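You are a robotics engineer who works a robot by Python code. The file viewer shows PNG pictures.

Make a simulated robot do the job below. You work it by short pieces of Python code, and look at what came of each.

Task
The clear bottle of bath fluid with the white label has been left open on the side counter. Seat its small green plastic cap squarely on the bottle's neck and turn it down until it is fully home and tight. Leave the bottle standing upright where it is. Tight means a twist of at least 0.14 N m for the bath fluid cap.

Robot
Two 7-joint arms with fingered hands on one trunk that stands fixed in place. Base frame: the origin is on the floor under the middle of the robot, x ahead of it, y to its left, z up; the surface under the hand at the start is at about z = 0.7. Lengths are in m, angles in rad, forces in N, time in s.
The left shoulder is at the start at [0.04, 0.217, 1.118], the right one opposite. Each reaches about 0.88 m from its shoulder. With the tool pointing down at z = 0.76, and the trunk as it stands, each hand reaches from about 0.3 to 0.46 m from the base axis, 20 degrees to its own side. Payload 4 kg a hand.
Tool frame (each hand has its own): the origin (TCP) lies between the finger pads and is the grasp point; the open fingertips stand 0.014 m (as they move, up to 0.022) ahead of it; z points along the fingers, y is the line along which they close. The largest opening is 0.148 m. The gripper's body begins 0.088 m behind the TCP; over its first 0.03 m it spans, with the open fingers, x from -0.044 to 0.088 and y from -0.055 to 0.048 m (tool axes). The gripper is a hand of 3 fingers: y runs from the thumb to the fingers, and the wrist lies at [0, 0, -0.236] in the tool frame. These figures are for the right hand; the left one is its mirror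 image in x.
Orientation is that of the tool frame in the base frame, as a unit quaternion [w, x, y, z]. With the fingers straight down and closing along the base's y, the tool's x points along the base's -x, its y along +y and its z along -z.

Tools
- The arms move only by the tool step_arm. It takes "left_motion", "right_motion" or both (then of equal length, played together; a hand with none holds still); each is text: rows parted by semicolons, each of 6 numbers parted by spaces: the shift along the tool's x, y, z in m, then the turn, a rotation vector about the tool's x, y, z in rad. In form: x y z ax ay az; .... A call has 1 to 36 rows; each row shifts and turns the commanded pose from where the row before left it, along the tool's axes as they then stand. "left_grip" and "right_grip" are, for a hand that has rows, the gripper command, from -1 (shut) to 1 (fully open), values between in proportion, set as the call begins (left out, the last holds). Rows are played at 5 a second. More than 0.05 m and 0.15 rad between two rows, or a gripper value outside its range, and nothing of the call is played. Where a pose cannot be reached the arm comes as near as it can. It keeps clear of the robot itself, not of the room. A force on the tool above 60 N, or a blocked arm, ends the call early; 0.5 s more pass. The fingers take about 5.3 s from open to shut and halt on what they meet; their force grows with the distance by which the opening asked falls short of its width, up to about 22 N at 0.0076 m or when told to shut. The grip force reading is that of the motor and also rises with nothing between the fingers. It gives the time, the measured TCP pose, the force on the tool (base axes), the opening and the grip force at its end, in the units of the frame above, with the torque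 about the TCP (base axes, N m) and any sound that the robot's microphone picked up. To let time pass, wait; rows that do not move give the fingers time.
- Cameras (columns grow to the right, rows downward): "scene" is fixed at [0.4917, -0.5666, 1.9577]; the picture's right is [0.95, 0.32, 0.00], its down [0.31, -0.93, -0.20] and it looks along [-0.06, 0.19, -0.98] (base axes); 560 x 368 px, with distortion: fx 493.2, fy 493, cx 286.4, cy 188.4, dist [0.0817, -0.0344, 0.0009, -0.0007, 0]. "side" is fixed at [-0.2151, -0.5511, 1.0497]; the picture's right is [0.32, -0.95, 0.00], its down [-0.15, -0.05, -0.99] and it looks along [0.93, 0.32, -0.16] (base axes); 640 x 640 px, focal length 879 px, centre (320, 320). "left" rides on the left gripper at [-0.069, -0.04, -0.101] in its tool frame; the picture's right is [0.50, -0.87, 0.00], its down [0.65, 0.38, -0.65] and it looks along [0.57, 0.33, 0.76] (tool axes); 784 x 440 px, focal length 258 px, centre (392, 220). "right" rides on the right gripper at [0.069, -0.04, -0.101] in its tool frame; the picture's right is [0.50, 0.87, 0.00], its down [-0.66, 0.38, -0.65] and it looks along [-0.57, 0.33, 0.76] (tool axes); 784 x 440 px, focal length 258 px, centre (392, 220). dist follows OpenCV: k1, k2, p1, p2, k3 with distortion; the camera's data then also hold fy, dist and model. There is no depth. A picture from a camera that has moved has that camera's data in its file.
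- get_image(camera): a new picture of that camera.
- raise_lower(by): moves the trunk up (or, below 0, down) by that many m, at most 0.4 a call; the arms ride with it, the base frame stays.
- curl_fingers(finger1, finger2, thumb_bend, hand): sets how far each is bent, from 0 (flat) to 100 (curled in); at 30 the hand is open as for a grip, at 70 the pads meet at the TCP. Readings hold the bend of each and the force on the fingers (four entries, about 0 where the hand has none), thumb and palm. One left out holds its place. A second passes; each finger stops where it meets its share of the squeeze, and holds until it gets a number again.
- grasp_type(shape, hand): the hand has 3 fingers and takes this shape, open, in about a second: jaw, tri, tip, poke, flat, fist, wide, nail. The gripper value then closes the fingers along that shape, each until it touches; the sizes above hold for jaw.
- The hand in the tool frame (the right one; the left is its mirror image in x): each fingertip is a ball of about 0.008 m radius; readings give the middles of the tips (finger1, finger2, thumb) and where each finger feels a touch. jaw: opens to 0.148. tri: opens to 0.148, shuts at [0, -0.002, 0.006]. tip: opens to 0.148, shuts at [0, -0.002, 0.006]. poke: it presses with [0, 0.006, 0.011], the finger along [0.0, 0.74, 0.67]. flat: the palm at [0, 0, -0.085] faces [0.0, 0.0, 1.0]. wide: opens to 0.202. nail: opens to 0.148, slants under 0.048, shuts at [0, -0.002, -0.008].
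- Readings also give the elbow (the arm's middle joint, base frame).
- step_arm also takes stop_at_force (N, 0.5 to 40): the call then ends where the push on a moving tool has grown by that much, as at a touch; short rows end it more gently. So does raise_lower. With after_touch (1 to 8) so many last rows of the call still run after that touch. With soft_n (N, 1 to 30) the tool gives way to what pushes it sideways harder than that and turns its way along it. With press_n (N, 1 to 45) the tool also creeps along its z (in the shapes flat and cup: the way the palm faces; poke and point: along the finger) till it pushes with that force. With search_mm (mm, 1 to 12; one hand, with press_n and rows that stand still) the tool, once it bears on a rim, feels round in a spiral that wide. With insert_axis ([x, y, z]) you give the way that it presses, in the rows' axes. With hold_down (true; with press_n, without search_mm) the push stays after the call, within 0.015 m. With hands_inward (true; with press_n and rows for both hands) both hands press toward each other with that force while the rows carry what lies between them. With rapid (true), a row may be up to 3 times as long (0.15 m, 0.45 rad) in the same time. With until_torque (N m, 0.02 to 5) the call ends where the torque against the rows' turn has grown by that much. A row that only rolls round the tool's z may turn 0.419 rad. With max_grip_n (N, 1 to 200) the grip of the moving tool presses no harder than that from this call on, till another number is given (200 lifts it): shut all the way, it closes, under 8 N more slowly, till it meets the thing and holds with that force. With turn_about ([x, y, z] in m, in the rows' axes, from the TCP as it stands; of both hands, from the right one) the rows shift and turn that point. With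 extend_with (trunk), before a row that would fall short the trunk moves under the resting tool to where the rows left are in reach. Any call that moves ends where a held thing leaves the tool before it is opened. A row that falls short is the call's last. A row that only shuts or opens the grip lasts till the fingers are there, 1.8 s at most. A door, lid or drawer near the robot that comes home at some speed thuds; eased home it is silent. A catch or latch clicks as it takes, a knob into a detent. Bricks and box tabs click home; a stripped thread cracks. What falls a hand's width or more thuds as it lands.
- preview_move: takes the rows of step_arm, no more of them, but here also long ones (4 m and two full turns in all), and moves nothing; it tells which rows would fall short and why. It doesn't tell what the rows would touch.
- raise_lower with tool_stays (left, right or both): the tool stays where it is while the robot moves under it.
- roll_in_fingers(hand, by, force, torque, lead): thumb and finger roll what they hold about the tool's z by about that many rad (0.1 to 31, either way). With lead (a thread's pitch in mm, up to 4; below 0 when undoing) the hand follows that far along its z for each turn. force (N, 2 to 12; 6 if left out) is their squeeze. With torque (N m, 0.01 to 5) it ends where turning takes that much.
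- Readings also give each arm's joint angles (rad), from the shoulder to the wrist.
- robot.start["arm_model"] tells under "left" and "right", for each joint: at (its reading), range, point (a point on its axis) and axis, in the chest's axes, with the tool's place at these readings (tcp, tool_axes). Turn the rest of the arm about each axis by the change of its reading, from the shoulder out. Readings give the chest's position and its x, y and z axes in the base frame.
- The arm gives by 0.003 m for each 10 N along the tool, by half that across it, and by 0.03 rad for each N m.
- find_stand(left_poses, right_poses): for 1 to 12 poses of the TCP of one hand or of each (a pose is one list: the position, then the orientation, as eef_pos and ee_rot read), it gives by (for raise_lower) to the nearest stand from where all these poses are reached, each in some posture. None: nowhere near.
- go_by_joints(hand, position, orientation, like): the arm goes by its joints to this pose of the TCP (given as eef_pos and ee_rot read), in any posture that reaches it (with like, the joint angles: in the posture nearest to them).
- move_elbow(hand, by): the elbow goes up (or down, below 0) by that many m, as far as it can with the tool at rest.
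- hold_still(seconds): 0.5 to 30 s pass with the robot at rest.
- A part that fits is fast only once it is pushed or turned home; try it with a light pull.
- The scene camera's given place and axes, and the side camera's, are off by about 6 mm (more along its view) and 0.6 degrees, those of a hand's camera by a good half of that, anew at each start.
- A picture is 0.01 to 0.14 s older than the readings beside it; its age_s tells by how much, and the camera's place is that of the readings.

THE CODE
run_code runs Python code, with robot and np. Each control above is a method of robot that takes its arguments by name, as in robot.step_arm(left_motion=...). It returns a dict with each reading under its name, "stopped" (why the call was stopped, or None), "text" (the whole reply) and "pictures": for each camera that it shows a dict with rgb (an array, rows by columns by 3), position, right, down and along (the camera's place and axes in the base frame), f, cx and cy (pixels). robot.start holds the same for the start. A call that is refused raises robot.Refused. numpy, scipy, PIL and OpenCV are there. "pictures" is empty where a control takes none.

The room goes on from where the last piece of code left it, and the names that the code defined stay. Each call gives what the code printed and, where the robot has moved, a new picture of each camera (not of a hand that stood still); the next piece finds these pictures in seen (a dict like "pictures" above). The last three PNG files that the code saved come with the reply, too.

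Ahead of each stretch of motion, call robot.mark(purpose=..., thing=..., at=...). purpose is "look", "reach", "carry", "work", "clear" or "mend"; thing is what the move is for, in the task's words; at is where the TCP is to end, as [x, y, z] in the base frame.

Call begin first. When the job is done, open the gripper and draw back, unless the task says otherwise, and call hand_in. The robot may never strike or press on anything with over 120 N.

Request:
begin()

```text
The code runs in /workdir/runs/start0.
time_s: 0.0
left_eef_pos: [0.4763, -0.0744, 1.032]
left_ee_rot: [0.001, 0.0, 1.0, 0.0]
left_force: [-1.5, 0.2, 0.0]
left_ft_torque: [0.0, 0.0, 0.01]
left_opening: 0.1478
left_grasp_force: 0.0
left_shape: jaw
left_bend: [30.0, 30.0, 30.0]
left_finger forces: [0.1, 0.0, 0.1, 0.0, 0.1, 0.0]
left_fingertips: [[-0.0714, 0.0404, 0.0061], [0.0708, 0.0409, 0.006], [0.0003, -0.082, 0.0055]]
left_joint angles: [1.97, 0.012, -1.658, 1.363, -1.785, 1.918, -0.855]
left_elbow: [0.3801, 0.1903, 1.2594]
right_eef_pos: [0.4241, -0.4915, 1.0758]
right_ee_rot: [0.0, 0.0, 1.0, 0.0]
right_force: [0.5, 0.4, -0.5]
right_ft_torque: [0.02, -0.03, 0.02]
right_opening: 0.1479
right_grasp_force: 0.1
right_shape: jaw
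right_bend: [30.0, 30.0, 30.0]
right_finger forces: [0.0, 0.0, 0.0, 0.0, 0.0, 0.1]
right_fingertips: [[0.0708, 0.0412, 0.0057], [-0.0713, 0.0407, 0.006], [-0.0003, -0.0822, 0.0061]]
right_joint angles: [1.923, -0.068, 1.393, 1.545, 0.438, 2.211, -0.756]
right_elbow: [0.3825, -0.2208, 1.2488]
trunk travel left (down, up): [-0.288, 0.218]
chest position: [0.0049, -0.0012, 1.1167]
chest axes: [[1.0, -0.0002, -0.0048], [0.0002, 1.0, 0.0014], [0.0048, -0.0014, 1.0]]
at 0 s; pictures: scene, right, left, side
```

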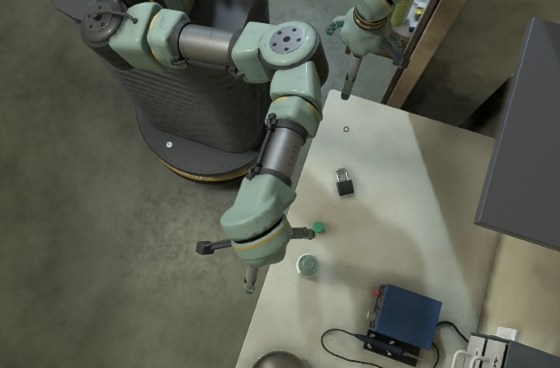

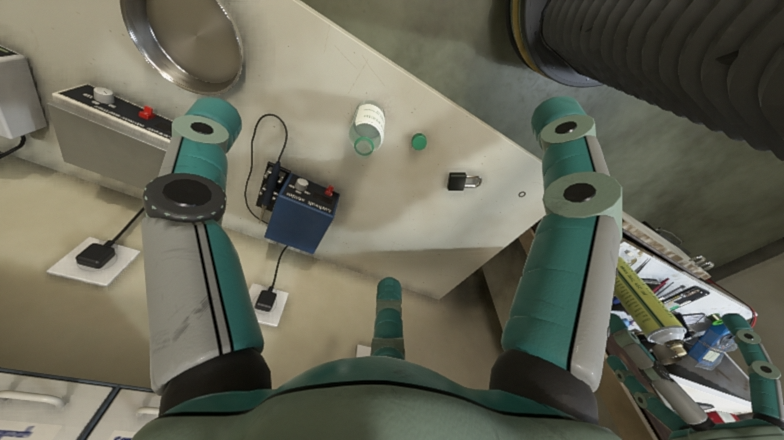

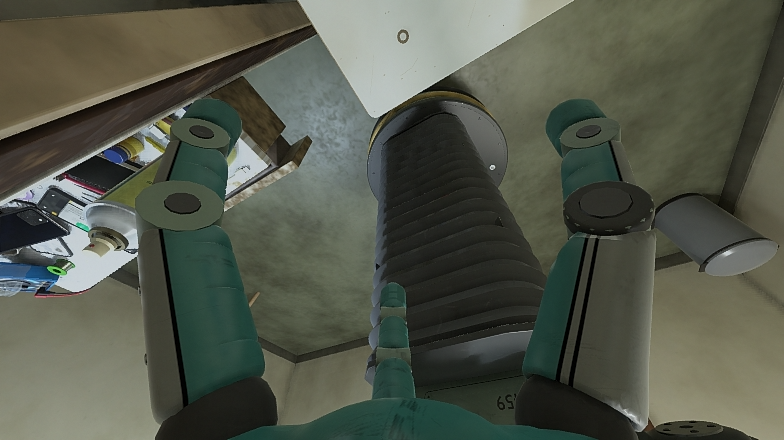

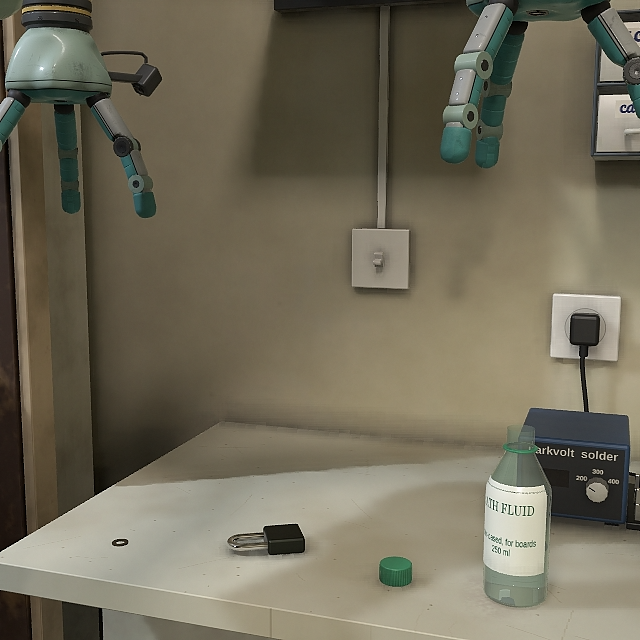

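```python
import cv2, json
from PIL import Image
P=robot.start['pictures']
for k,v in P.items():
    print(k,{a:(b if a!='rgb' else b.shape) for a,b in v.items()})
print({k:v for k,v in robot.start.items() if k not in('pictures','text')})
def crop(p,x0,y0,x1,y1,s,name,grid=10):
    im=cv2.resize(p['rgb'][y0:y1,x0:x1],None,fx=s,fy=s,interpolation=cv2.INTER_CUBIC).copy()
    if grid:
        for x in range((x0+grid-1)//grid*grid,x1,grid):
            X=int((x-x0+.5)*s); cv2.line(im,(X,0),(X,8),(255,255,0),1); cv2.putText(im,str(x),(X-12,20),0,0.35,(255,255,0),1)
        for y in range((y0+grid-1)//grid*grid,y1,grid):
            Y=int((y-y0+.5)*s); cv2.line(im,(0,Y),(8,Y),(255,255,0),1); cv2.putText(im,str(y),(10,Y+4),0,0.35,(255,255,0),1)
    Image.fromarray(im).save(name)
crop(P['side'],360,410,570,620,5,'a.png')
crop(P['scene'],280,205,350,290,11,'b.png')
crop(P['right'],335,90,445,170,9,'c.png')
```

```text
scene {'position': array([ 0.4917, -0.5666,  1.9577]), 'right': array([0.947 , 0.3211, 0.    ]), 'down': array([ 0.3149, -0.9286, -0.1965]), 'along': array([-0.0631,  0.1861, -0.9805]), 'f': 493.2, 'cx': 286.4, 'cy': 188.4, 'fy': 493.0, 'dist': array([ 0.0817, -0.0344,  0.0009, -0.0007,  0.    ]), 'model': 'radial', 'age_s': 0.111, 'rgb': (368, 560, 3)}
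right {'position': array([ 0.3556, -0.5304,  1.1771]), 'right': array([-0.4989,  0.8666,  0.0013]), 'down': array([0.6555, 0.3763, 0.6547]), 'along': array([ 0.567 ,  0.3275, -0.7559]), 'f': 257.5, 'cx': 392.0, 'cy': 220.0, 'age_s': 0.101, 'rgb': (440, 784, 3)}
left {'position': array([ 0.5451, -0.1144,  1.1334]), 'right': array([-5.006e-01, -8.657e-01, -3.000e-04]), 'down': array([-0.6541,  0.3779,  0.6553]), 'along': array([-0.5671,  0.3282, -0.7554]), 'f': 257.5, 'cx': 392.0, 'cy': 220.0, 'age_s': 0.093, 'rgb': (440, 784, 3)}
side {'position': array([-0.2151, -0.5511,  1.0497]), 'right': array([ 0.3225, -0.9466,  0.    ]), 'down': array([-0.1479, -0.0504, -0.9877]), 'along': array([ 0.9349,  0.3185, -0.1562]), 'f': 879.2, 'cx': 320.0, 'cy': 320.0, 'age_s': 0.088, 'rgb': (640, 640, 3)}
{'stopped': None, 'time_s': 0.0, 'left_eef_pos': [0.4763, -0.0744, 1.032], 'left_ee_rot': [0.001, 0.0, 1.0, 0.0], 'left_force': [-1.5, 0.2, 0.0], 'left_ft_torque': [0.0, 0.0, 0.01], 'left_opening': 0.1478, 'left_grasp_force': 0.0, 'left_shape': 'jaw', 'left_bend': [30.0, 30.0, 30.0], 'left_finger forces': [0.1, 0.0, 0.1, 0.0, 0.1, 0.0], 'left_fingertips': [[-0.0714, 0.0404, 0.0061], [0.0708, 0.0409, 0.006], [0.0003, -0.082, 0.0055]], 'left_joint angles': [1.97, 0.012, -1.658, 1.363, -1.785, 1.918, -0.855], 'left_elbow': [0.3801, 0.1903, 1.2594], 'right_eef_pos': [0.4241, -0.4915, 1.0758], 'right_ee_rot': [0.0, 0.0, 1.0, 0.0], 'right_force': [0.5, 0.4, -0.5], 'right_ft_torque': [0.02, -0.03, 0.02], 'right_opening': 0.1479, 'right_grasp_force': 0.1, 'right_shape': 'jaw', 'right_bend': [30.0, 30.0, 30.0], 'right_finger forces': [0.0, 0.0, 0.0, 0.0, 0.0, 0.1], 'right_fingertips': [[0.0708, 0.0412, 0.0057], [-0.0713, 0.0407, 0.006], [-0.0003, -0.0822, 0.0061]], 'right_joint angles': [1.923, -0.068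, 1.393, 1.545, 0.438, 2.211, -0.756], 'right_elbow': [0.3825, -0.2208, 1.2488], 'trunk travel left (down, up)': [-0.288, 0.218], 'chest position': [0.0049, -0.0012, 1.1167], 'chest axes': [[1.0, -0.0002, -0.0048], [0.0002, 1.0, 0.0014], [0.0048, -0.0014, 1.0]], 'arm_model': {'left': {'at': [1.97065, 0.01169, -1.65824, 1.36293, -1.78582, 1.91742, -0.85486], 'range': [[-1.15192, 2.96706], [-0.40143, 2.56563], [-2.56563, 2.56563], [0.03491, 2.51327], [-2.86234, 2.86234], [-2.86234, 2.86234], [-3.00197, 3.00197]], 'point': [[0.0346, 0.148, 0.0008], [0.0346, 0.2181, 0.0007], [0.1353, 0.2195, 0.0438], [0.3716, 0.1927, 0.1423], [0.4192, 0.1128, 0.1551], [0.4633, -0.0709, 0.1567], [0.4638, -0.071, 0.1017]], 'axis': [[0.0, -1.0, 0.0014], [-0.3938, 0.0013, 0.9192], [-0.9191, -0.0123, -0.3938], [0.3914, 0.086, -0.9162], [-0.2338, 0.9722, -0.0086], [0.5637, 0.6545, 0.5039], [-0.0088, 0.002, 1.0]], 'slides': [False, False, False, False, False, False, False], 'tcp': [0.4654, -0.0713, -0.0789], 'tool_axes': [[-1.0, -0.0003, -0.0088], [-0.0003, 1.0, -0.002], [0.0088, -0.002, -1.0]]}, 'right': {'at': [1.92318, -0.06859, 1.39295, 1.54514, 0.43843, 2.21133, -0.75573], 'range': [[-1.15192, 2.96706], [-0.40143, 2.56563], [-2.56563, 2.56563], [0.03491, 2.51327], [-2.86234, 2.86234], [-2.86234, 2.86234], [-3.00197, 3.00197]], 'point': [[0.0346, -0.1449, 0.0012], [0.0346, -0.215, 0.0013], [0.137, -0.2074, 0.0395], [0.376, -0.2193, 0.1344], [0.4063, -0.3035, 0.1625], [0.4111, -0.4886, 0.2002], [0.4117, -0.4886, 0.1452]], 'axis': [[0.0, -1.0, 0.0014], [0.3497, -0.0013, -0.9369], [0.9347, 0.0691, 0.3488], [0.3556, -0.1778, -0.9176], [0.0254, -0.9795, 0.1997], [0.6349, -0.5947, -0.4932], [0.0097, -0.0014, -1.0]], 'slides': [False, False, False, False, False, False, False], 'tcp': [0.4134, -0.4889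, -0.0355], 'tool_axes': [[-1.0, 0.0002, -0.0097], [0.0002, 1.0, -0.0014], [0.0097, -0.0014, -1.0]]}}}
at 0 s; pictures: a.png, b.png, c.png
```

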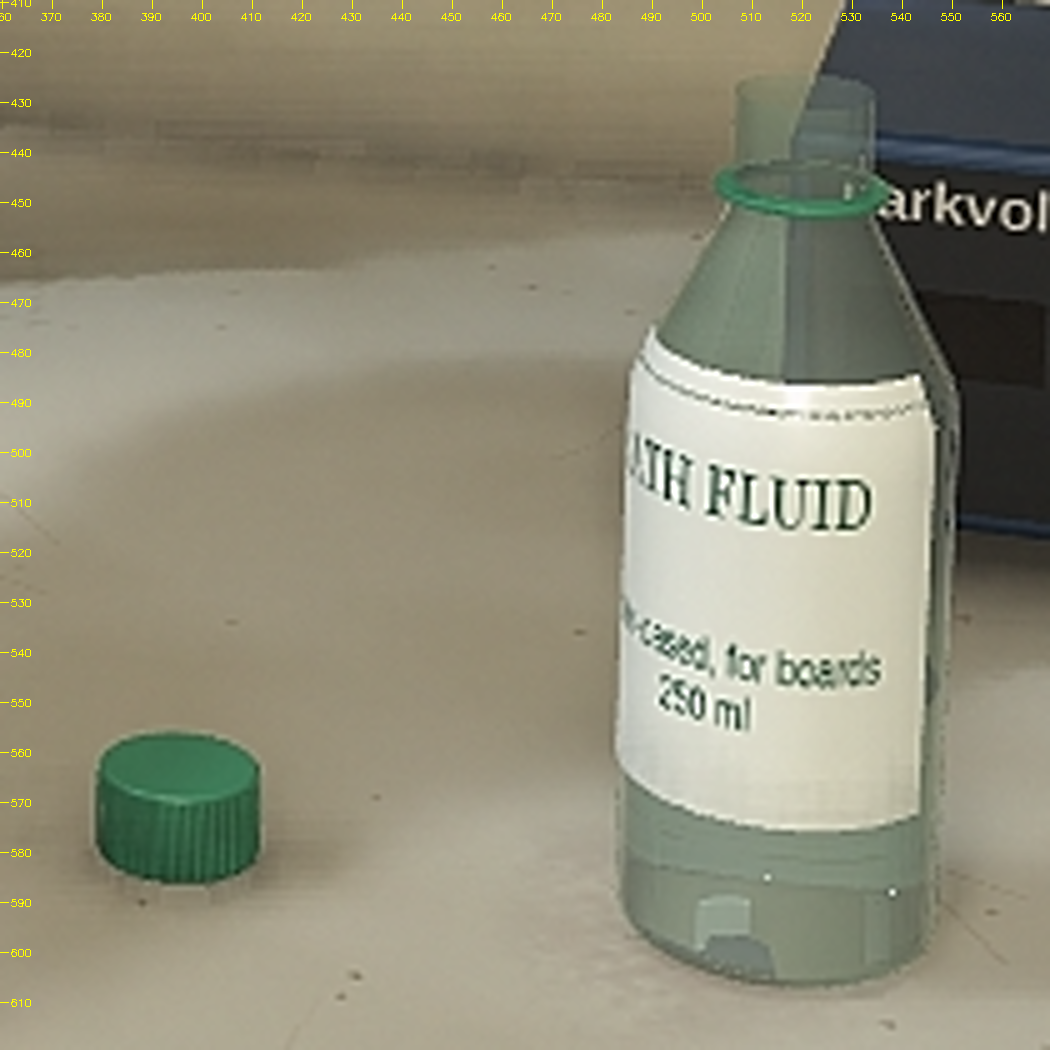

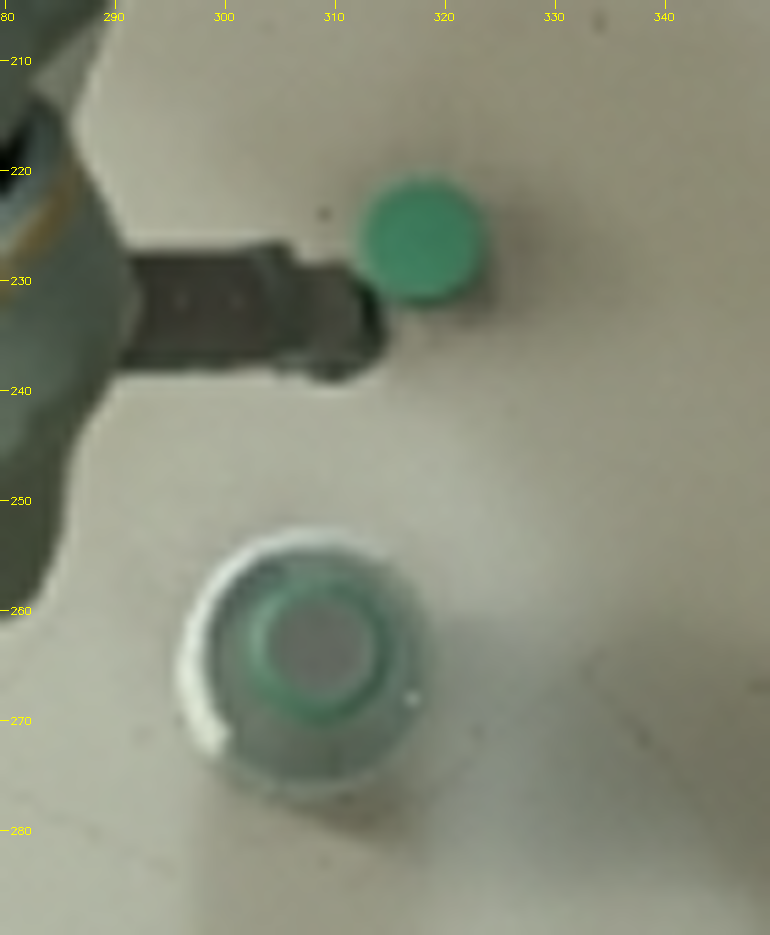

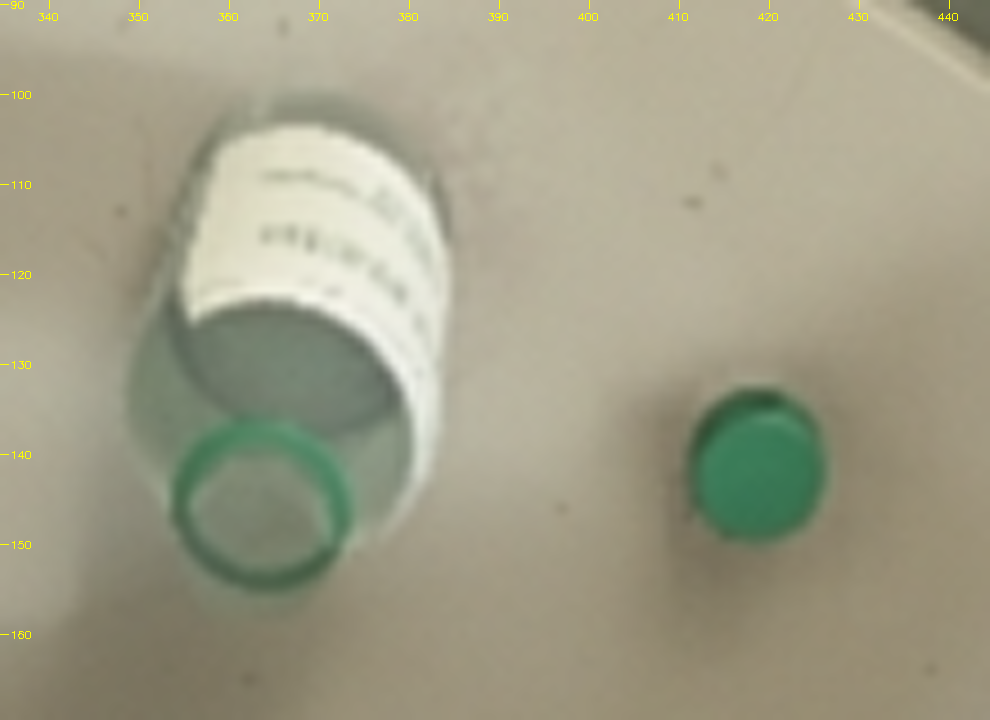

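```python
def ray(p,u,v):
    x=(u-p['cx'])/p['f']; y=(v-p['cy'])/p.get('fy',p['f'])
    if 'dist' in p:
        K=np.array([[p['f'],0,p['cx']],[0,p['fy'],p['cy']],[0,0,1]])
        x,y=cv2.undistortPoints(np.array([[[u,v]]],float),K,np.array(p['dist']))[0,0]
    d=p['right']*x+p['down']*y+p['along']
    return np.array(p['position']),d/np.linalg.norm(d)
def proj(p,X):
    X=np.atleast_2d(X)-p['position']
    x=X@p['right']/(X@p['along']); y=X@p['down']/(X@p['along'])
    if 'dist' in p:
        k1,k2,p1,p2,k3=p['dist']; r=x*x+y*y; s=1+k1*r+k2*r*r+k3*r**3
        x,y=x*s+2*p1*x*y+p2*(r+2*x*x), y*s+p1*(r+2*y*y)+2*p2*x*y
    return np.c_[x*p['f']+p['cx'],y*p.get('fy',p['f'])+p['cy']]
def tri(rays):
    A=np.zeros((3,3));b=np.zeros(3)
    for o,d in rays:
        M=np.eye(3)-np.outer(d,d);A+=M;b+=M@o
    X=np.linalg.solve(A,b)
    return X,[np.linalg.norm(np.cross(X-o,d)).round(4) for o,d in rays]
def onz(p,u,v,z):
    o,d=ray(p,u,v); return o+d*(z-o[2])/d[2]
np.set_printoptions(precision=4,suppress=True)
obs={'cap':dict(side=(395.6,563),scene=(318,226.3),right=(418.8,142.3)),
'ring':dict(side=(520.2,446.8),scene=(308.6,263.7),right=(363.6,145.6)),
'washer':dict(side=(120,542),scene=(346,129),right=(521.5,194),left=(403,36))}
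for k,o in obs.items():
    print(k,tri([ray(P[c],*uv) for c,uv in o.items()]))
    for a,b in (('side','scene'),('side','right'),('scene','right')):
        print('  ',a,b,tri([ray(P[c],*o[c]) for c in (a,b)]))
crop(P['side'],100,520,320,580,5,'a.png')
crop(P['scene'],200,60,560,368,3,'b.png',grid=20)
crop(P['right'],430,140,560,220,8,'c.png')
```

```text
cap (array([ 0.5144, -0.3842,  0.7091]), [np.float64(0.0096), np.float64(0.0134), np.float64(0.0044)])
   side scene (array([ 0.517 , -0.3854,  0.7083]), [np.float64(0.0114), np.float64(0.0114)])
   side right (array([ 0.5106, -0.3785,  0.7111]), [np.float64(0.0031), np.float64(0.0031)])
   scene right (array([ 0.5145, -0.3897,  0.7118]), [np.float64(0.0087), np.float64(0.0087)])
ring (array([ 0.5193, -0.4883,  0.8262]), [np.float64(0.0085), np.float64(0.0125), np.float64(0.0047)])
   side scene (array([ 0.5216, -0.4901,  0.8265]), [np.float64(0.0104), np.float64(0.0104)])
   side right (array([ 0.5151, -0.4826,  0.8286]), [np.float64(0.0023), np.float64(0.0023)])
   scene right (array([ 0.5213, -0.4918,  0.8176]), [np.float64(0.0083), np.float64(0.0083)])
washer (array([ 0.5028, -0.1086,  0.6957]), [np.float64(0.0101), np.float64(0.0148), np.float64(0.0028), np.float64(0.0021)])
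   side scene (array([ 0.5043, -0.1102,  0.6944]), [np.float64(0.0125), np.float64(0.0125)])
   side right (array([ 0.5024, -0.1003,  0.6949]), [np.float64(0.0032), np.float64(0.0032)])
   scene right (array([ 0.5027, -0.1251,  0.7131]), [np.float64(0.0072), np.float64(0.0072)])
at 0 s; pictures: a.png, b.png, c.png
```

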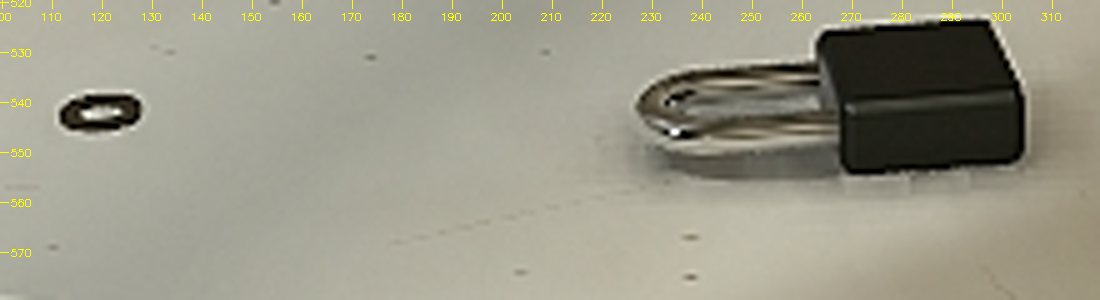

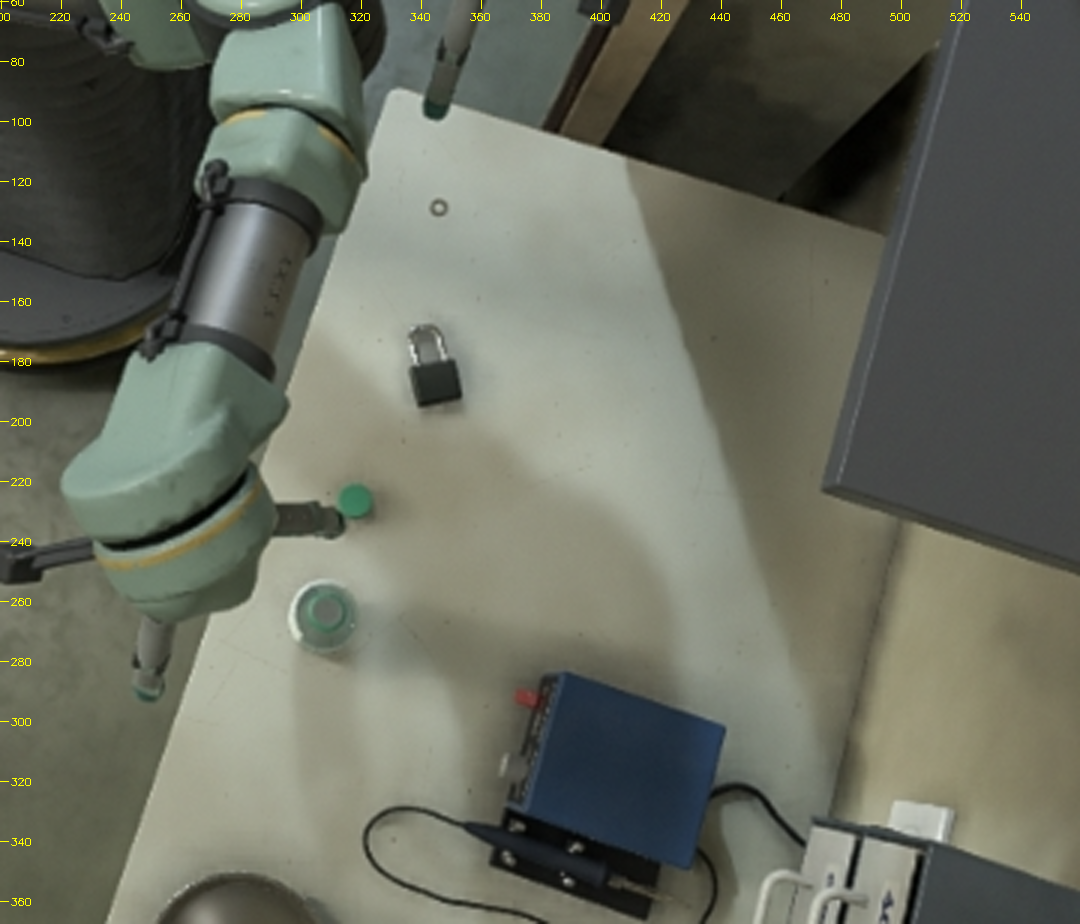

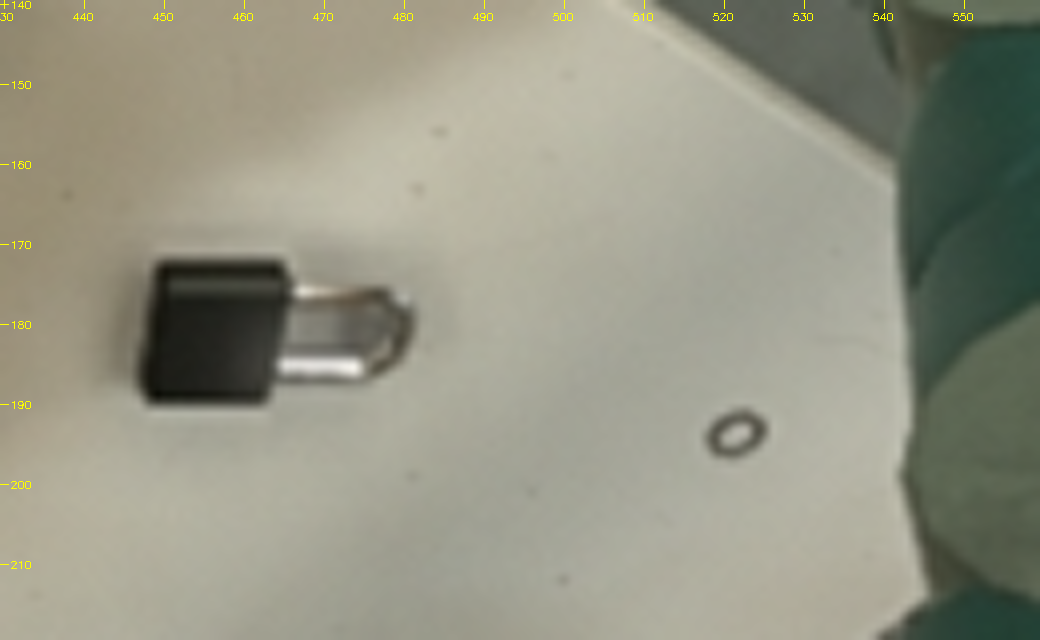

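```python
from scipy.spatial.transform import Rotation as Rot
def q2R(q): return Rot.from_quat([q[1],q[2],q[3],q[0]]).as_matrix()
def R2q(R):
    q=Rot.from_matrix(R).as_quat(); return [float(q[3]),float(q[0]),float(q[1]),float(q[2])]
def tips(r,h): return np.array(r[h+'_eef_pos'])+np.array(r[h+'_fingertips'])@q2R(r[h+'_ee_rot']).T
S=robot.start
def over(p,box,s,name,balls=(),curves=()):
    x0,y0,x1,y1=box
    crop(p,x0,y0,x1,y1,s,name)
    im=np.array(Image.open(name))
    for X,r in balls:
        u=proj(p,X)[0]; d=(X-p['position'])@p['along']
        c=((u-[x0,y0]+.5)*s*16).astype(int)
        cv2.circle(im,tuple(map(int,c)),int(r/d*p['f']*s*16),(255,0,0),1,cv2.LINE_AA,4)
    for C in curves:
        u=((proj(p,C)-[x0,y0]+.5)*s*16).astype(np.int32)
        cv2.polylines(im,[u],False,(255,0,0),1,cv2.LINE_AA,4)
    Image.fromarray(im).save(name)
B=[(t,0.008) for h in('left','right') for t in tips(S,h)]
for c in P: print(c,proj(P[c],np.array([b[0] for b in B])))
over(P['side'],(420,100,520,180),9,'a.png',B)
over(P['side'],(50,170,170,230),9,'b.png',B)
over(P['right'],(150,70,640,340),2,'c.png',B)
def Rside(az,tilt):
    z=np.array([np.cos(az)*np.cos(tilt),np.sin(az)*np.cos(tilt),-np.sin(tilt)])
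    x=np.array([0,0,-1.]);x=x-z*(x@z);x/=np.linalg.norm(x)
    return np.c_[x,np.cross(z,x),z]
def Rdown(yaw): return Rot.from_euler('z',yaw).as_matrix()@np.diag([-1.,1,-1])
bot=np.array([0.515,-0.483])
for az in (-45,-55,-65,-75):
  for tilt in (0,10,20,30):
    R=Rside(np.radians(az),np.radians(tilt))
    p=np.r_[bot,0.755]+R[:,1]*0.018
    try:
        r=robot.find_stand(left_poses=[list(map(float,p))+R2q(R)],right_poses=[[0.515,-0.483,0.88]+R2q(Rdown(0)),[0.515,-0.483,0.84]+R2q(Rdown(0))])
        print(az,tilt,r['text'])
    except Exception as e: print(az,tilt,e)
```

```text
scene [[396.9079  43.5229]
 [330.1027  22.9055]
 [344.8037  87.0405]
 [235.0174 200.9184]
 [308.9125 226.076 ]
 [248.985  278.9722]]
right [[615.0871 362.7614]
 [733.9598 321.7685]
 [615.0445 322.3479]
 [563.3821 119.2026]
 [390.751  290.9106]
 [217.1448 119.1735]]
left [[  219.8266   118.7609]
 [  391.8276   290.8038]
 [  564.1801   121.189 ]
 [ 2541.283    -18.7004]
 [-1989.6664  1246.8447]
 [-3059.4176  1247.4756]]
side [[ 77.1676 204.7917]
 [-20.2868 209.2446]
 [149.0935 207.5365]
 [457.9123 148.5023]
 [490.2351 155.0948]
 [660.6266 150.6129]]
-45 0 by: None
-45 10 by: None
-45 20 by: None
-45 30 by: None
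-55 0 by: None
-55 10 by: None
-55 20 by: None
-55 30 by: None
-65 0 by: None
-65 10 by: None
-65 20 by: None
-65 30 by: None
-75 0 by: None
-75 10 by: None
-75 20 by: None
-75 30 by: None
at 0 s; pictures: scene, side, a.png, b.png, c.png
```

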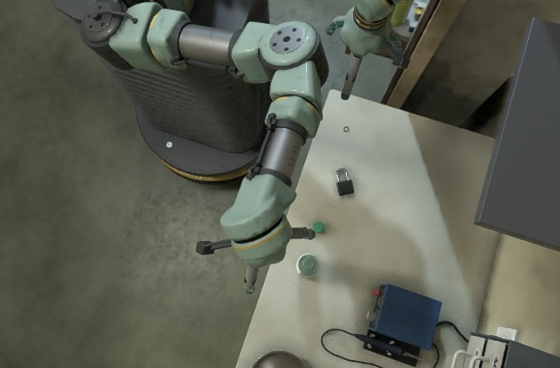

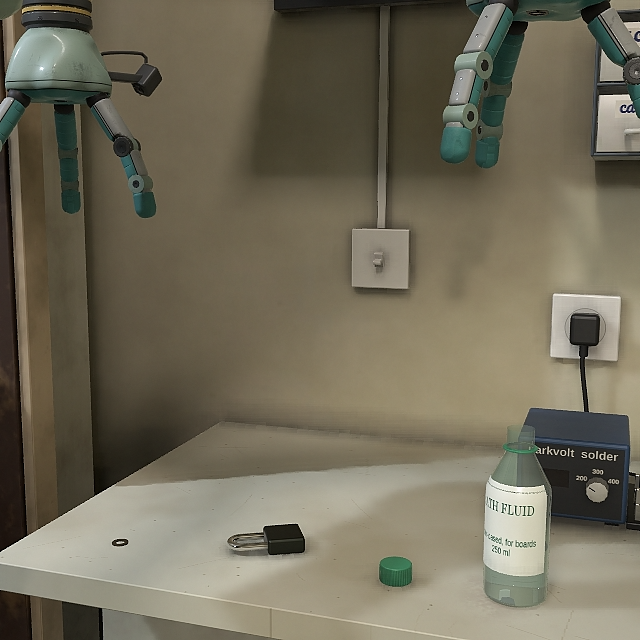

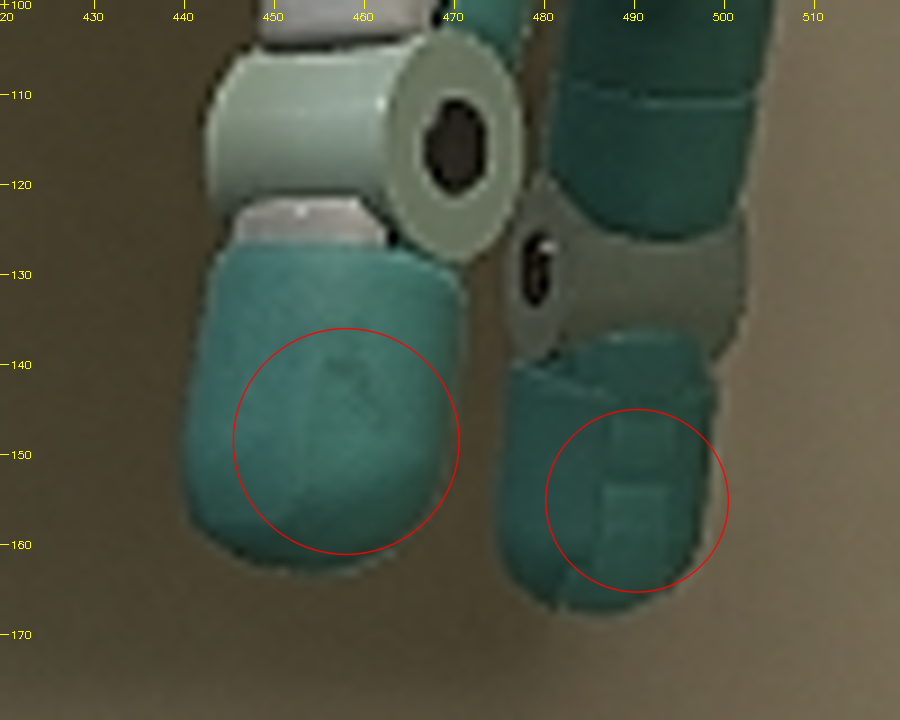

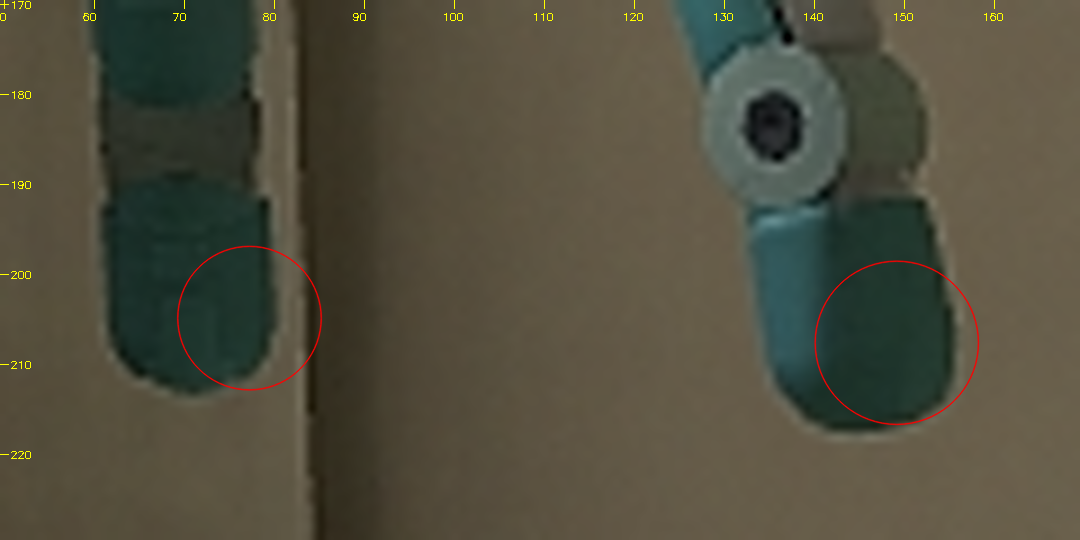

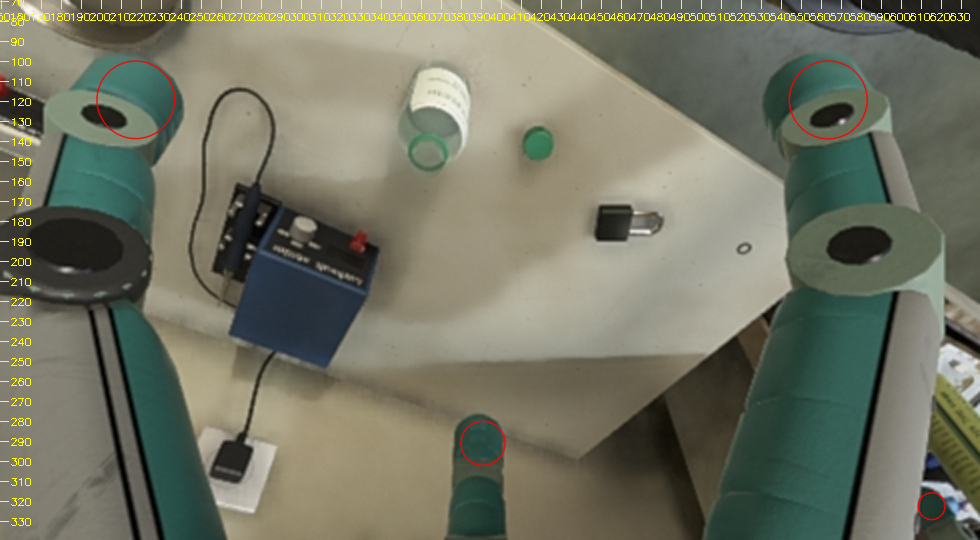

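```python
AM=S['arm_model']
def fk(h,q,chest=None,axes=None,pts=False):
    m=AM[h];T=np.eye(4);out=[]
    for i in range(7):
        a=np.array(m['axis'][i]);a/=np.linalg.norm(a);p=np.array(m['point'][i])
        out.append(T[:3,:3]@p+T[:3,3])
        R=Rot.from_rotvec(a*(q[i]-m['at'][i])).as_matrix()
        M=np.eye(4);M[:3,:3]=R;M[:3,3]=p-R@p;T=T@M
    c=np.array(S['chest position']) if chest is None else np.array(chest)
    A=np.array(S['chest axes']).T if axes is None else np.array(axes).T
    pos=c+A@(T[:3,:3]@np.array(m['tcp'])+T[:3,3]); R=A@T[:3,:3]@np.array(m['tool_axes']).T
    if pts: return pos,R,[c+A@o for o in out]
    return pos,R
for h in('left','right'): print(fk(h,S[h+'_joint angles']))
from scipy.optimize import least_squares
def ik(h,pos,R,dz,q0,wr=0.2):
    rg=np.array(AM[h]['range']);c=np.array(S['chest position'])+[0,0,dz]
    def f(q):
        p,Q=fk(h,q,c)
        return np.r_[p-pos,wr*Rot.from_matrix(Q@R.T).as_rotvec(),1e-4*(q-q0)]
    s=least_squares(f,np.clip(q0,rg[:,0]+.03,rg[:,1]-.03),bounds=(rg[:,0]+.02,rg[:,1]-.02),max_nfev=60)
    return s.x,np.linalg.norm(s.fun[:3]),np.linalg.norm(s.fun[3:6])/wr
for az in (-55,-65,-75):
  for tilt in (0,10,20):
    R=Rside(np.radians(az),np.radians(tilt))
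    p=np.r_[bot,0.755]+R[:,1]*0.018
    r=robot.find_stand(left_poses=[list(map(float,p))+R2q(R)])
    print(az,tilt,p,r['text'],ik('left',p,R,-0.27,np.array(S['left_joint angles'])))
for z in (0.72,0.84,0.88):
    r=robot.find_stand(right_poses=[[0.515,-0.483,z]+R2q(Rdown(0))]);print(z,r['text'])
    for dz in (0,-0.15,-0.27): print('  ',dz,ik('right',np.array([0.515,-0.483,z]),Rdown(0),dz,np.array(S['right_joint angles'])))
```

```text
(array([ 0.4696, -0.0724,  1.0353]), array([[-1.    , -0.0004,  0.0022],
       [-0.0004,  1.    , -0.0008],
       [-0.0022, -0.0008, -1.0001]]))
(array([ 0.4178, -0.4904,  1.0784]), array([[-1.0001,  0.0005,  0.0041],
       [ 0.0005,  1.    , -0.    ],
       [-0.0041, -0.    , -1.0001]]))
-55 0 [ 0.5297 -0.4727  0.755 ] by: None (array([ 1.2736, -0.3814, -1.3664,  1.0472, -2.8423,  0.3482, -0.8688]), np.float64(0.04470374067854137), np.float64(0.22146779957493232))
-55 10 [ 0.5297 -0.4727  0.755 ] by: None (array([ 1.4284, -0.3814, -1.5191,  1.0908, -2.8423,  0.4939, -0.6566]), np.float64(0.04638879912668402), np.float64(0.14796666190827903))
-55 20 [ 0.5297 -0.4727  0.755 ] by: None (array([ 1.4963, -0.3814, -1.5708,  1.1326, -2.795 ,  0.5993, -0.6304]), np.float64(0.05206579606821371), np.float64(0.1266035841913192))
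-65 0 [ 0.5313 -0.4754  0.755 ] by: None (array([ 1.2866, -0.3814, -1.4173,  1.0104, -2.8423,  0.2156, -0.7691]), np.float64(0.0432242896102313), np.float64(0.09641118334829259))
-65 10 [ 0.5313 -0.4754  0.755 ] by: None (array([ 1.422 , -0.3814, -1.5552,  1.0478, -2.8423,  0.3322, -0.5941]), np.float64(0.04358959023831143), np.float64(0.04977779327193958))
-65 20 [ 0.5313 -0.4754  0.755 ] by: None (array([ 1.5011, -0.3814, -1.5709,  1.0552, -2.4946,  0.4258, -0.8802]), np.float64(0.04895028070661244), np.float64(0.08481838770088498))
-75 0 [ 0.5324 -0.4783  0.755 ] by: None (array([ 1.3385, -0.3814, -1.5107,  0.9432, -2.6417,  0.0239, -0.7721]), np.float64(0.044828481473999995), np.float64(0.02372544233612604))
-75 10 [ 0.5324 -0.4783  0.755 ] by: None (array([ 1.4364, -0.3814, -1.571 ,  0.9662, -2.1723,  0.1493, -1.1724]), np.float64(0.045287129314884746), np.float64(0.03075123529973929))
-75 20 [ 0.5324 -0.4783  0.755 ] by: None (array([ 1.5043, -0.3814, -1.571 ,  0.9757, -1.9444,  0.3092, -1.4128]), np.float64(0.050606054478137846), np.float64(0.07581530366166377))
0.72 by: -0.1
   0 (array([ 1.2224, -0.0189,  1.5337,  1.1869,  1.357 ,  1.7703, -0.1568]), np.float64(1.5919269205475513e-06), np.float64(3.865820092165226e-06))
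   -0.15 (array([ 1.4534, -0.0489,  1.4203,  1.3321,  1.0173,  2.0741, -0.3978]), np.float64(4.1028970587308757e-08), np.float64(1.7307430543255124e-07))
   -0.27 (array([ 1.6789, -0.0293,  1.3734,  1.2691,  0.7168,  2.2506, -0.4936]), np.float64(3.094169390286731e-08), np.float64(8.738369781292993e-08))
0.84 by: 0.0
   0 (array([ 1.3976, -0.0479,  1.4309,  1.3235,  1.0926,  2.0313, -0.3631]), np.float64(7.738273543075219e-07), np.float64(1.9071686313179098e-06))
   -0.15 (array([ 1.6789, -0.0293,  1.3734,  1.2691,  0.7168,  2.2506, -0.4936]), np.float64(3.094666689466156e-08), np.float64(8.737111436885515e-08))
   -0.27 (array([ 1.931 ,  0.035 ,  1.3882,  1.0277,  0.4055,  2.429 , -0.4948]), np.float64(5.4972491801994404e-08), np.float64(3.286752656167644e-07))
0.88 by: 0.0
   0 (array([ 1.4701, -0.0484,  1.4133,  1.3329,  0.9927,  2.0921, -0.4101]), np.float64(4.01441629443762e-08), np.float64(1.6301059061058256e-07))
   -0.15 (array([ 1.7615, -0.0148,  1.3717,  1.2114,  0.6159,  2.3028, -0.5022]), np.float64(3.1108333646602803e-08), np.float64(1.2922983372054674e-07))
   -0.27 (array([ 2.0179,  0.0776,  1.4107,  0.888 ,  0.2861,  2.5166, -0.4821]), np.float64(8.595997489651163e-08), np.float64(5.416415644309224e-07))
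at 0 s; pictures: scene, side
```

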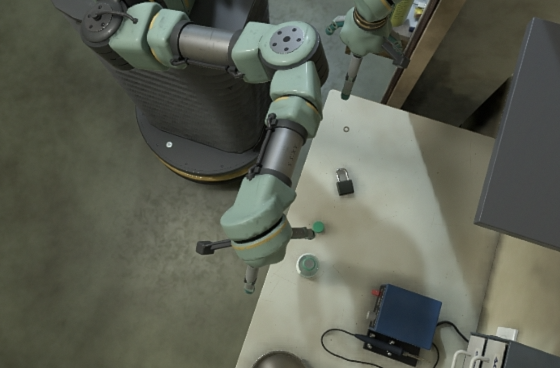

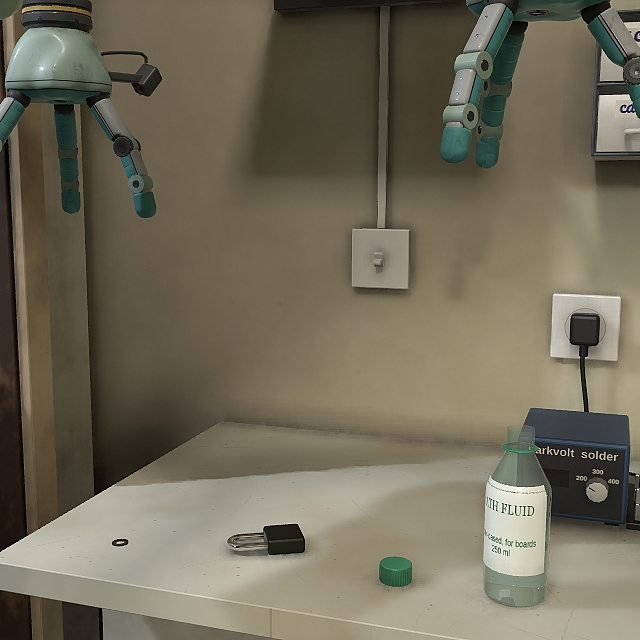

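```python
def pose(r,h='right'): return np.array(r[h+'_eef_pos']),q2R(r[h+'_ee_rot'])
def rows(p0,R0,path):
    out=[]
    for p,R in path:
        out.append(np.r_[R0.T@(p-p0),Rot.from_matrix(R0.T@R).as_rotvec()]);p0,R0=p,R
    return out
def txt(rs): return '; '.join(' '.join('%.5f'%v for v in r) for r in rs)
def sm(t,a=0,b=1):
    t=np.clip((t-a)/(b-a),0,1); return t*t*(3-2*t)
YAW=np.radians(120)
p0,R0=pose(S)
hov=np.array([0.512,-0.382,0.775])
N=24
path=[(np.r_[p0[:2]+(hov-p0)[:2]*sm(t,0,.8),p0[2]+(hov-p0)[2]*sm(t)],Rdown(YAW*sm(t,0,.92))) for t in np.arange(1,N+1)/N]
rs=rows(p0,R0,path);print(np.abs(np.array(rs)).max(0))
for i,(p,R) in enumerate(path):
    cam=p+R@[0.069,-0.04,-0.101]; rad=max(0.035,0.082-0.074*(i*0.2)/5.3)
    ts=[p+R@[rad*np.cos(a),rad*np.sin(a),0.014] for a in np.radians([30,150,270])]
    def d(X): return np.hypot(max(0,np.linalg.norm(X[:2]-bot)-0.028),max(0,X[2]-0.845))
    print(i,p,round(d(cam),3),round(min(map(d,ts)),3))
ext=path+[(np.array([0.512,-0.382,0.716]),Rdown(YAW)),(np.array([0.512,-0.382,0.88]),Rdown(YAW)),(np.array([0.515,-0.484,0.88]),Rdown(YAW)),(np.array([0.515,-0.484,0.85]),Rdown(YAW))]+[(np.array([0.515,-0.484,0.85]),Rdown(YAW-a)) for a in (1,2,3,4,4.5,5,5.3)]
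print(robot.preview_move(right_motion=txt(rows(p0,R0,ext)))['text'])
print(robot.find_stand(right_poses=[[0.512,-0.382,0.716]+R2q(Rdown(YAW))])['text'])
```

```text
[0.0109 0.0052 0.0188 0.     0.     0.1419]
0 [ 0.4248 -0.4906  1.0743] 0.358 0.216
1 [ 0.4268 -0.4882  1.0699] 0.353 0.211
2 [ 0.4299 -0.4843  1.0629] 0.344 0.205
3 [ 0.434  -0.4792  1.0535] 0.333 0.197
4 [ 0.4389 -0.4731  1.0421] 0.318 0.187
5 [ 0.4445 -0.4661  1.0288] 0.302 0.174
6 [ 0.4506 -0.4584  1.014 ] 0.283 0.156
7 [ 0.4572 -0.4503  0.9978] 0.264 0.139
8 [ 0.4639 -0.4419  0.9806] 0.243 0.122
9 [ 0.4708 -0.4333  0.9627] 0.221 0.104
10 [ 0.4776 -0.4249  0.9442] 0.201 0.085
11 [ 0.4842 -0.4166  0.9254] 0.181 0.07
12 [ 0.4904 -0.4089  0.9066] 0.163 0.061
13 [ 0.4961 -0.4017  0.8881] 0.144 0.046
14 [ 0.5012 -0.3954  0.8702] 0.126 0.035
15 [ 0.5055 -0.3901  0.853 ] 0.111 0.033
16 [ 0.5088 -0.386   0.8368] 0.099 0.035
17 [ 0.511  -0.3832  0.822 ] 0.091 0.038
18 [ 0.512  -0.382   0.8087] 0.084 0.039
19 [ 0.512  -0.382   0.7973] 0.079 0.038
20 [ 0.512  -0.382   0.7879] 0.075 0.038
21 [ 0.512  -0.382   0.7809] 0.072 0.038
22 [ 0.512  -0.382   0.7765] 0.07 0.038
23 [ 0.512 -0.382  0.775] 0.069 0.038
every row is in reach
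right fingertips at the last pose, as now bent (base frame): [[0.582, -0.529, 0.845], [0.44, -0.52, 0.845], [0.519, -0.401, 0.845]]
by: -0.1
at 0 s; pictures: scene, side
```

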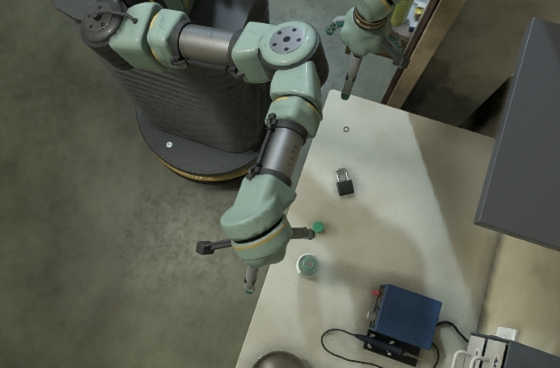

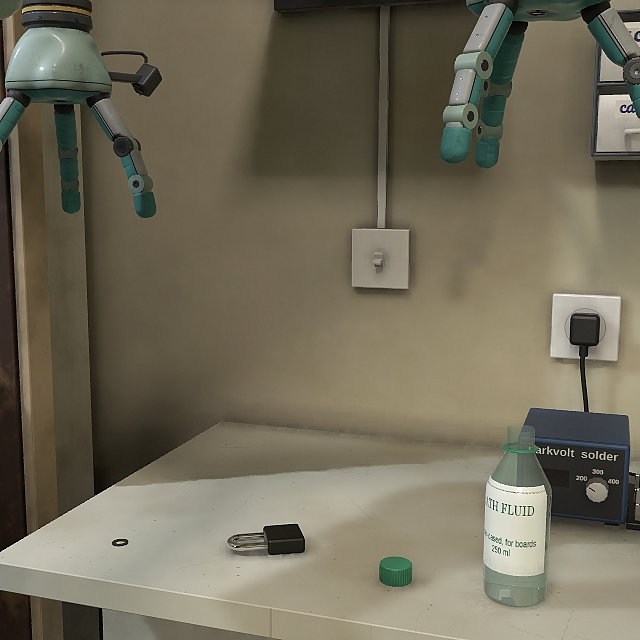

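```python
def show(r,h='right'):
    print('\n'.join(l for l in r['text'].split('\n') if not l.startswith('left_')))
robot.mark(purpose='reach',thing='green plastic cap',at=[0.512,-0.382,0.72])
r1=robot.step_arm(right_motion=txt(rs),right_grip=-0.27)
show(r1)
```

```text
time_s: 6.1
right_eef_pos: [0.5098, -0.3817, 0.7754]
right_ee_rot: [-0.002, 0.865, -0.502, -0.001]
right_force: [0.7, 0.3, -0.3]
right_ft_torque: [0.02, -0.03, 0.0]
right_opening: 0.0535
right_grasp_force: 0.0
right_shape: jaw
right_bend: [56.0, 56.0, 56.0]
right_finger forces: [0.1, 0.0, 0.1, 0.0, 0.0, 0.0]
right_fingertips: [[0.0296, 0.0175, 0.0056], [-0.0301, 0.0167, 0.006], [-0.0006, -0.0351, 0.0056]]
right_joint angles: [1.698, -0.227, 2.121, 1.553, 1.079, 1.246, -2.117]
right_elbow: [0.4011, -0.1603, 1.1452]
right joints allow a turn about the tool's z of: [1.92, -1.222]
trunk travel left (down, up): [-0.288, 0.218]
chest position: [0.0048, -0.0013, 1.116]
chest axes: [[1.0, 0.0, -0.0051], [0.0, 1.0, 0.0009], [0.0051, -0.0009, 1.0]]
at 6 s; pictures: scene, right, side
```

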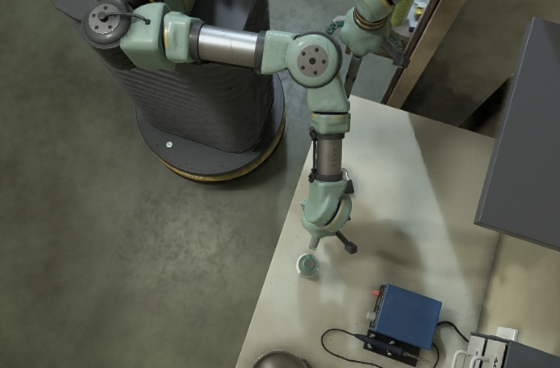

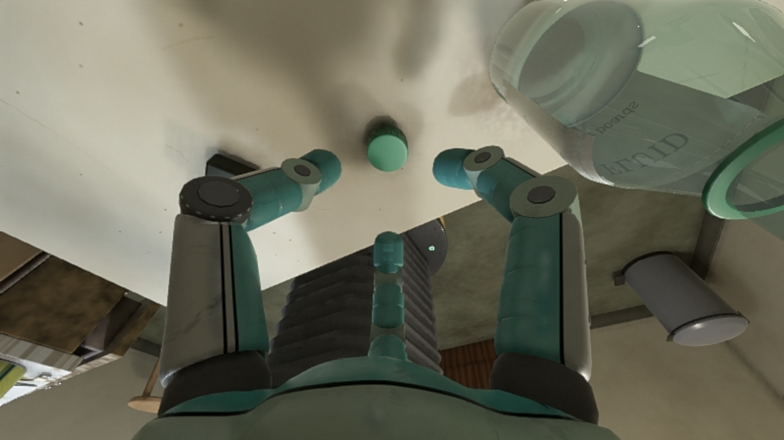

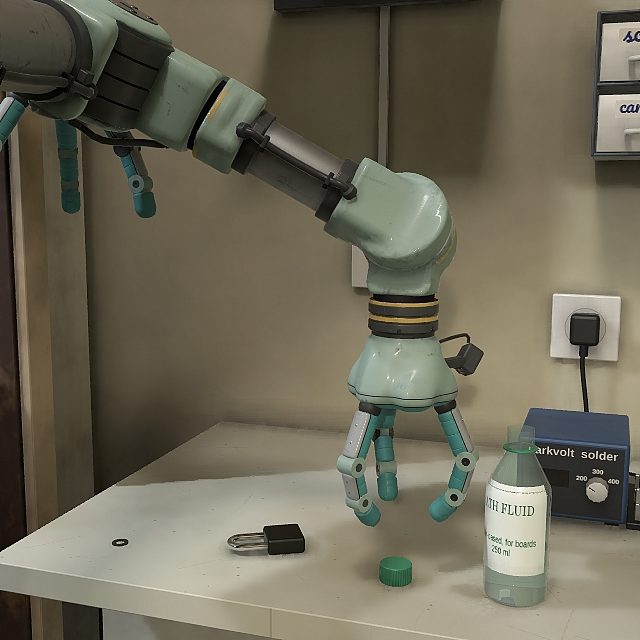

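```python
P1=dict(seen)
print({k:v for k,v in r1.items() if k.startswith('left')})
print({a:b for a,b in P1['right'].items() if a!='rgb'})
B=[(t,0.008) for t in tips(r1,'right')]
print(proj(P1['side'],tips(r1,'right')),proj(P1['right'],tips(r1,'right')))
over(P1['side'],(330,460,480,620),7,'a.png',B)
over(P1['right'],(290,90,490,280),5,'b.png',B)
crop(P1['right'],0,0,784,330,2,'c.png',grid=40)
```

```text
{'left_eef_pos': [0.4762, -0.0743, 1.0321], 'left_ee_rot': [0.0, 0.0, 1.0, 0.001], 'left_force': [-0.4, -0.3, -0.8], 'left_ft_torque': [0.0, -0.01, -0.01], 'left_opening': 0.1478, 'left_grasp_force': 0.1, 'left_shape': 'jaw', 'left_bend': [30.0, 30.0, 30.0], 'left_finger forces': [0.0, 0.0, 0.0, 0.0, 0.0, 0.0], 'left_fingertips': [[-0.0714, 0.0404, 0.0061], [0.0708, 0.0409, 0.006], [0.0003, -0.082, 0.0055]], 'left_joint angles': [1.972, 0.009, -1.658, 1.36, -1.784, 1.92, -0.857], 'left_elbow': [0.3762, 0.1918, 1.2613]}
{'position': array([ 0.5794, -0.4206,  0.8759]), 'right': array([-0.5028, -0.8645, -0.0024]), 'down': array([-0.6526,  0.3777,  0.6568]), 'along': array([-0.5669,  0.3318, -0.754 ]), 'f': 257.5, 'cx': 392.0, 'cy': 220.0, 'age_s': 0.09}
[[441.7372 507.1953]
 [374.8475 511.8936]
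 [391.8729 488.6588]] [[458.9981 172.6469]
 [393.6011 246.8238]
 [330.1897 172.3304]]
at 6 s; pictures: a.png, b.png, c.png
```

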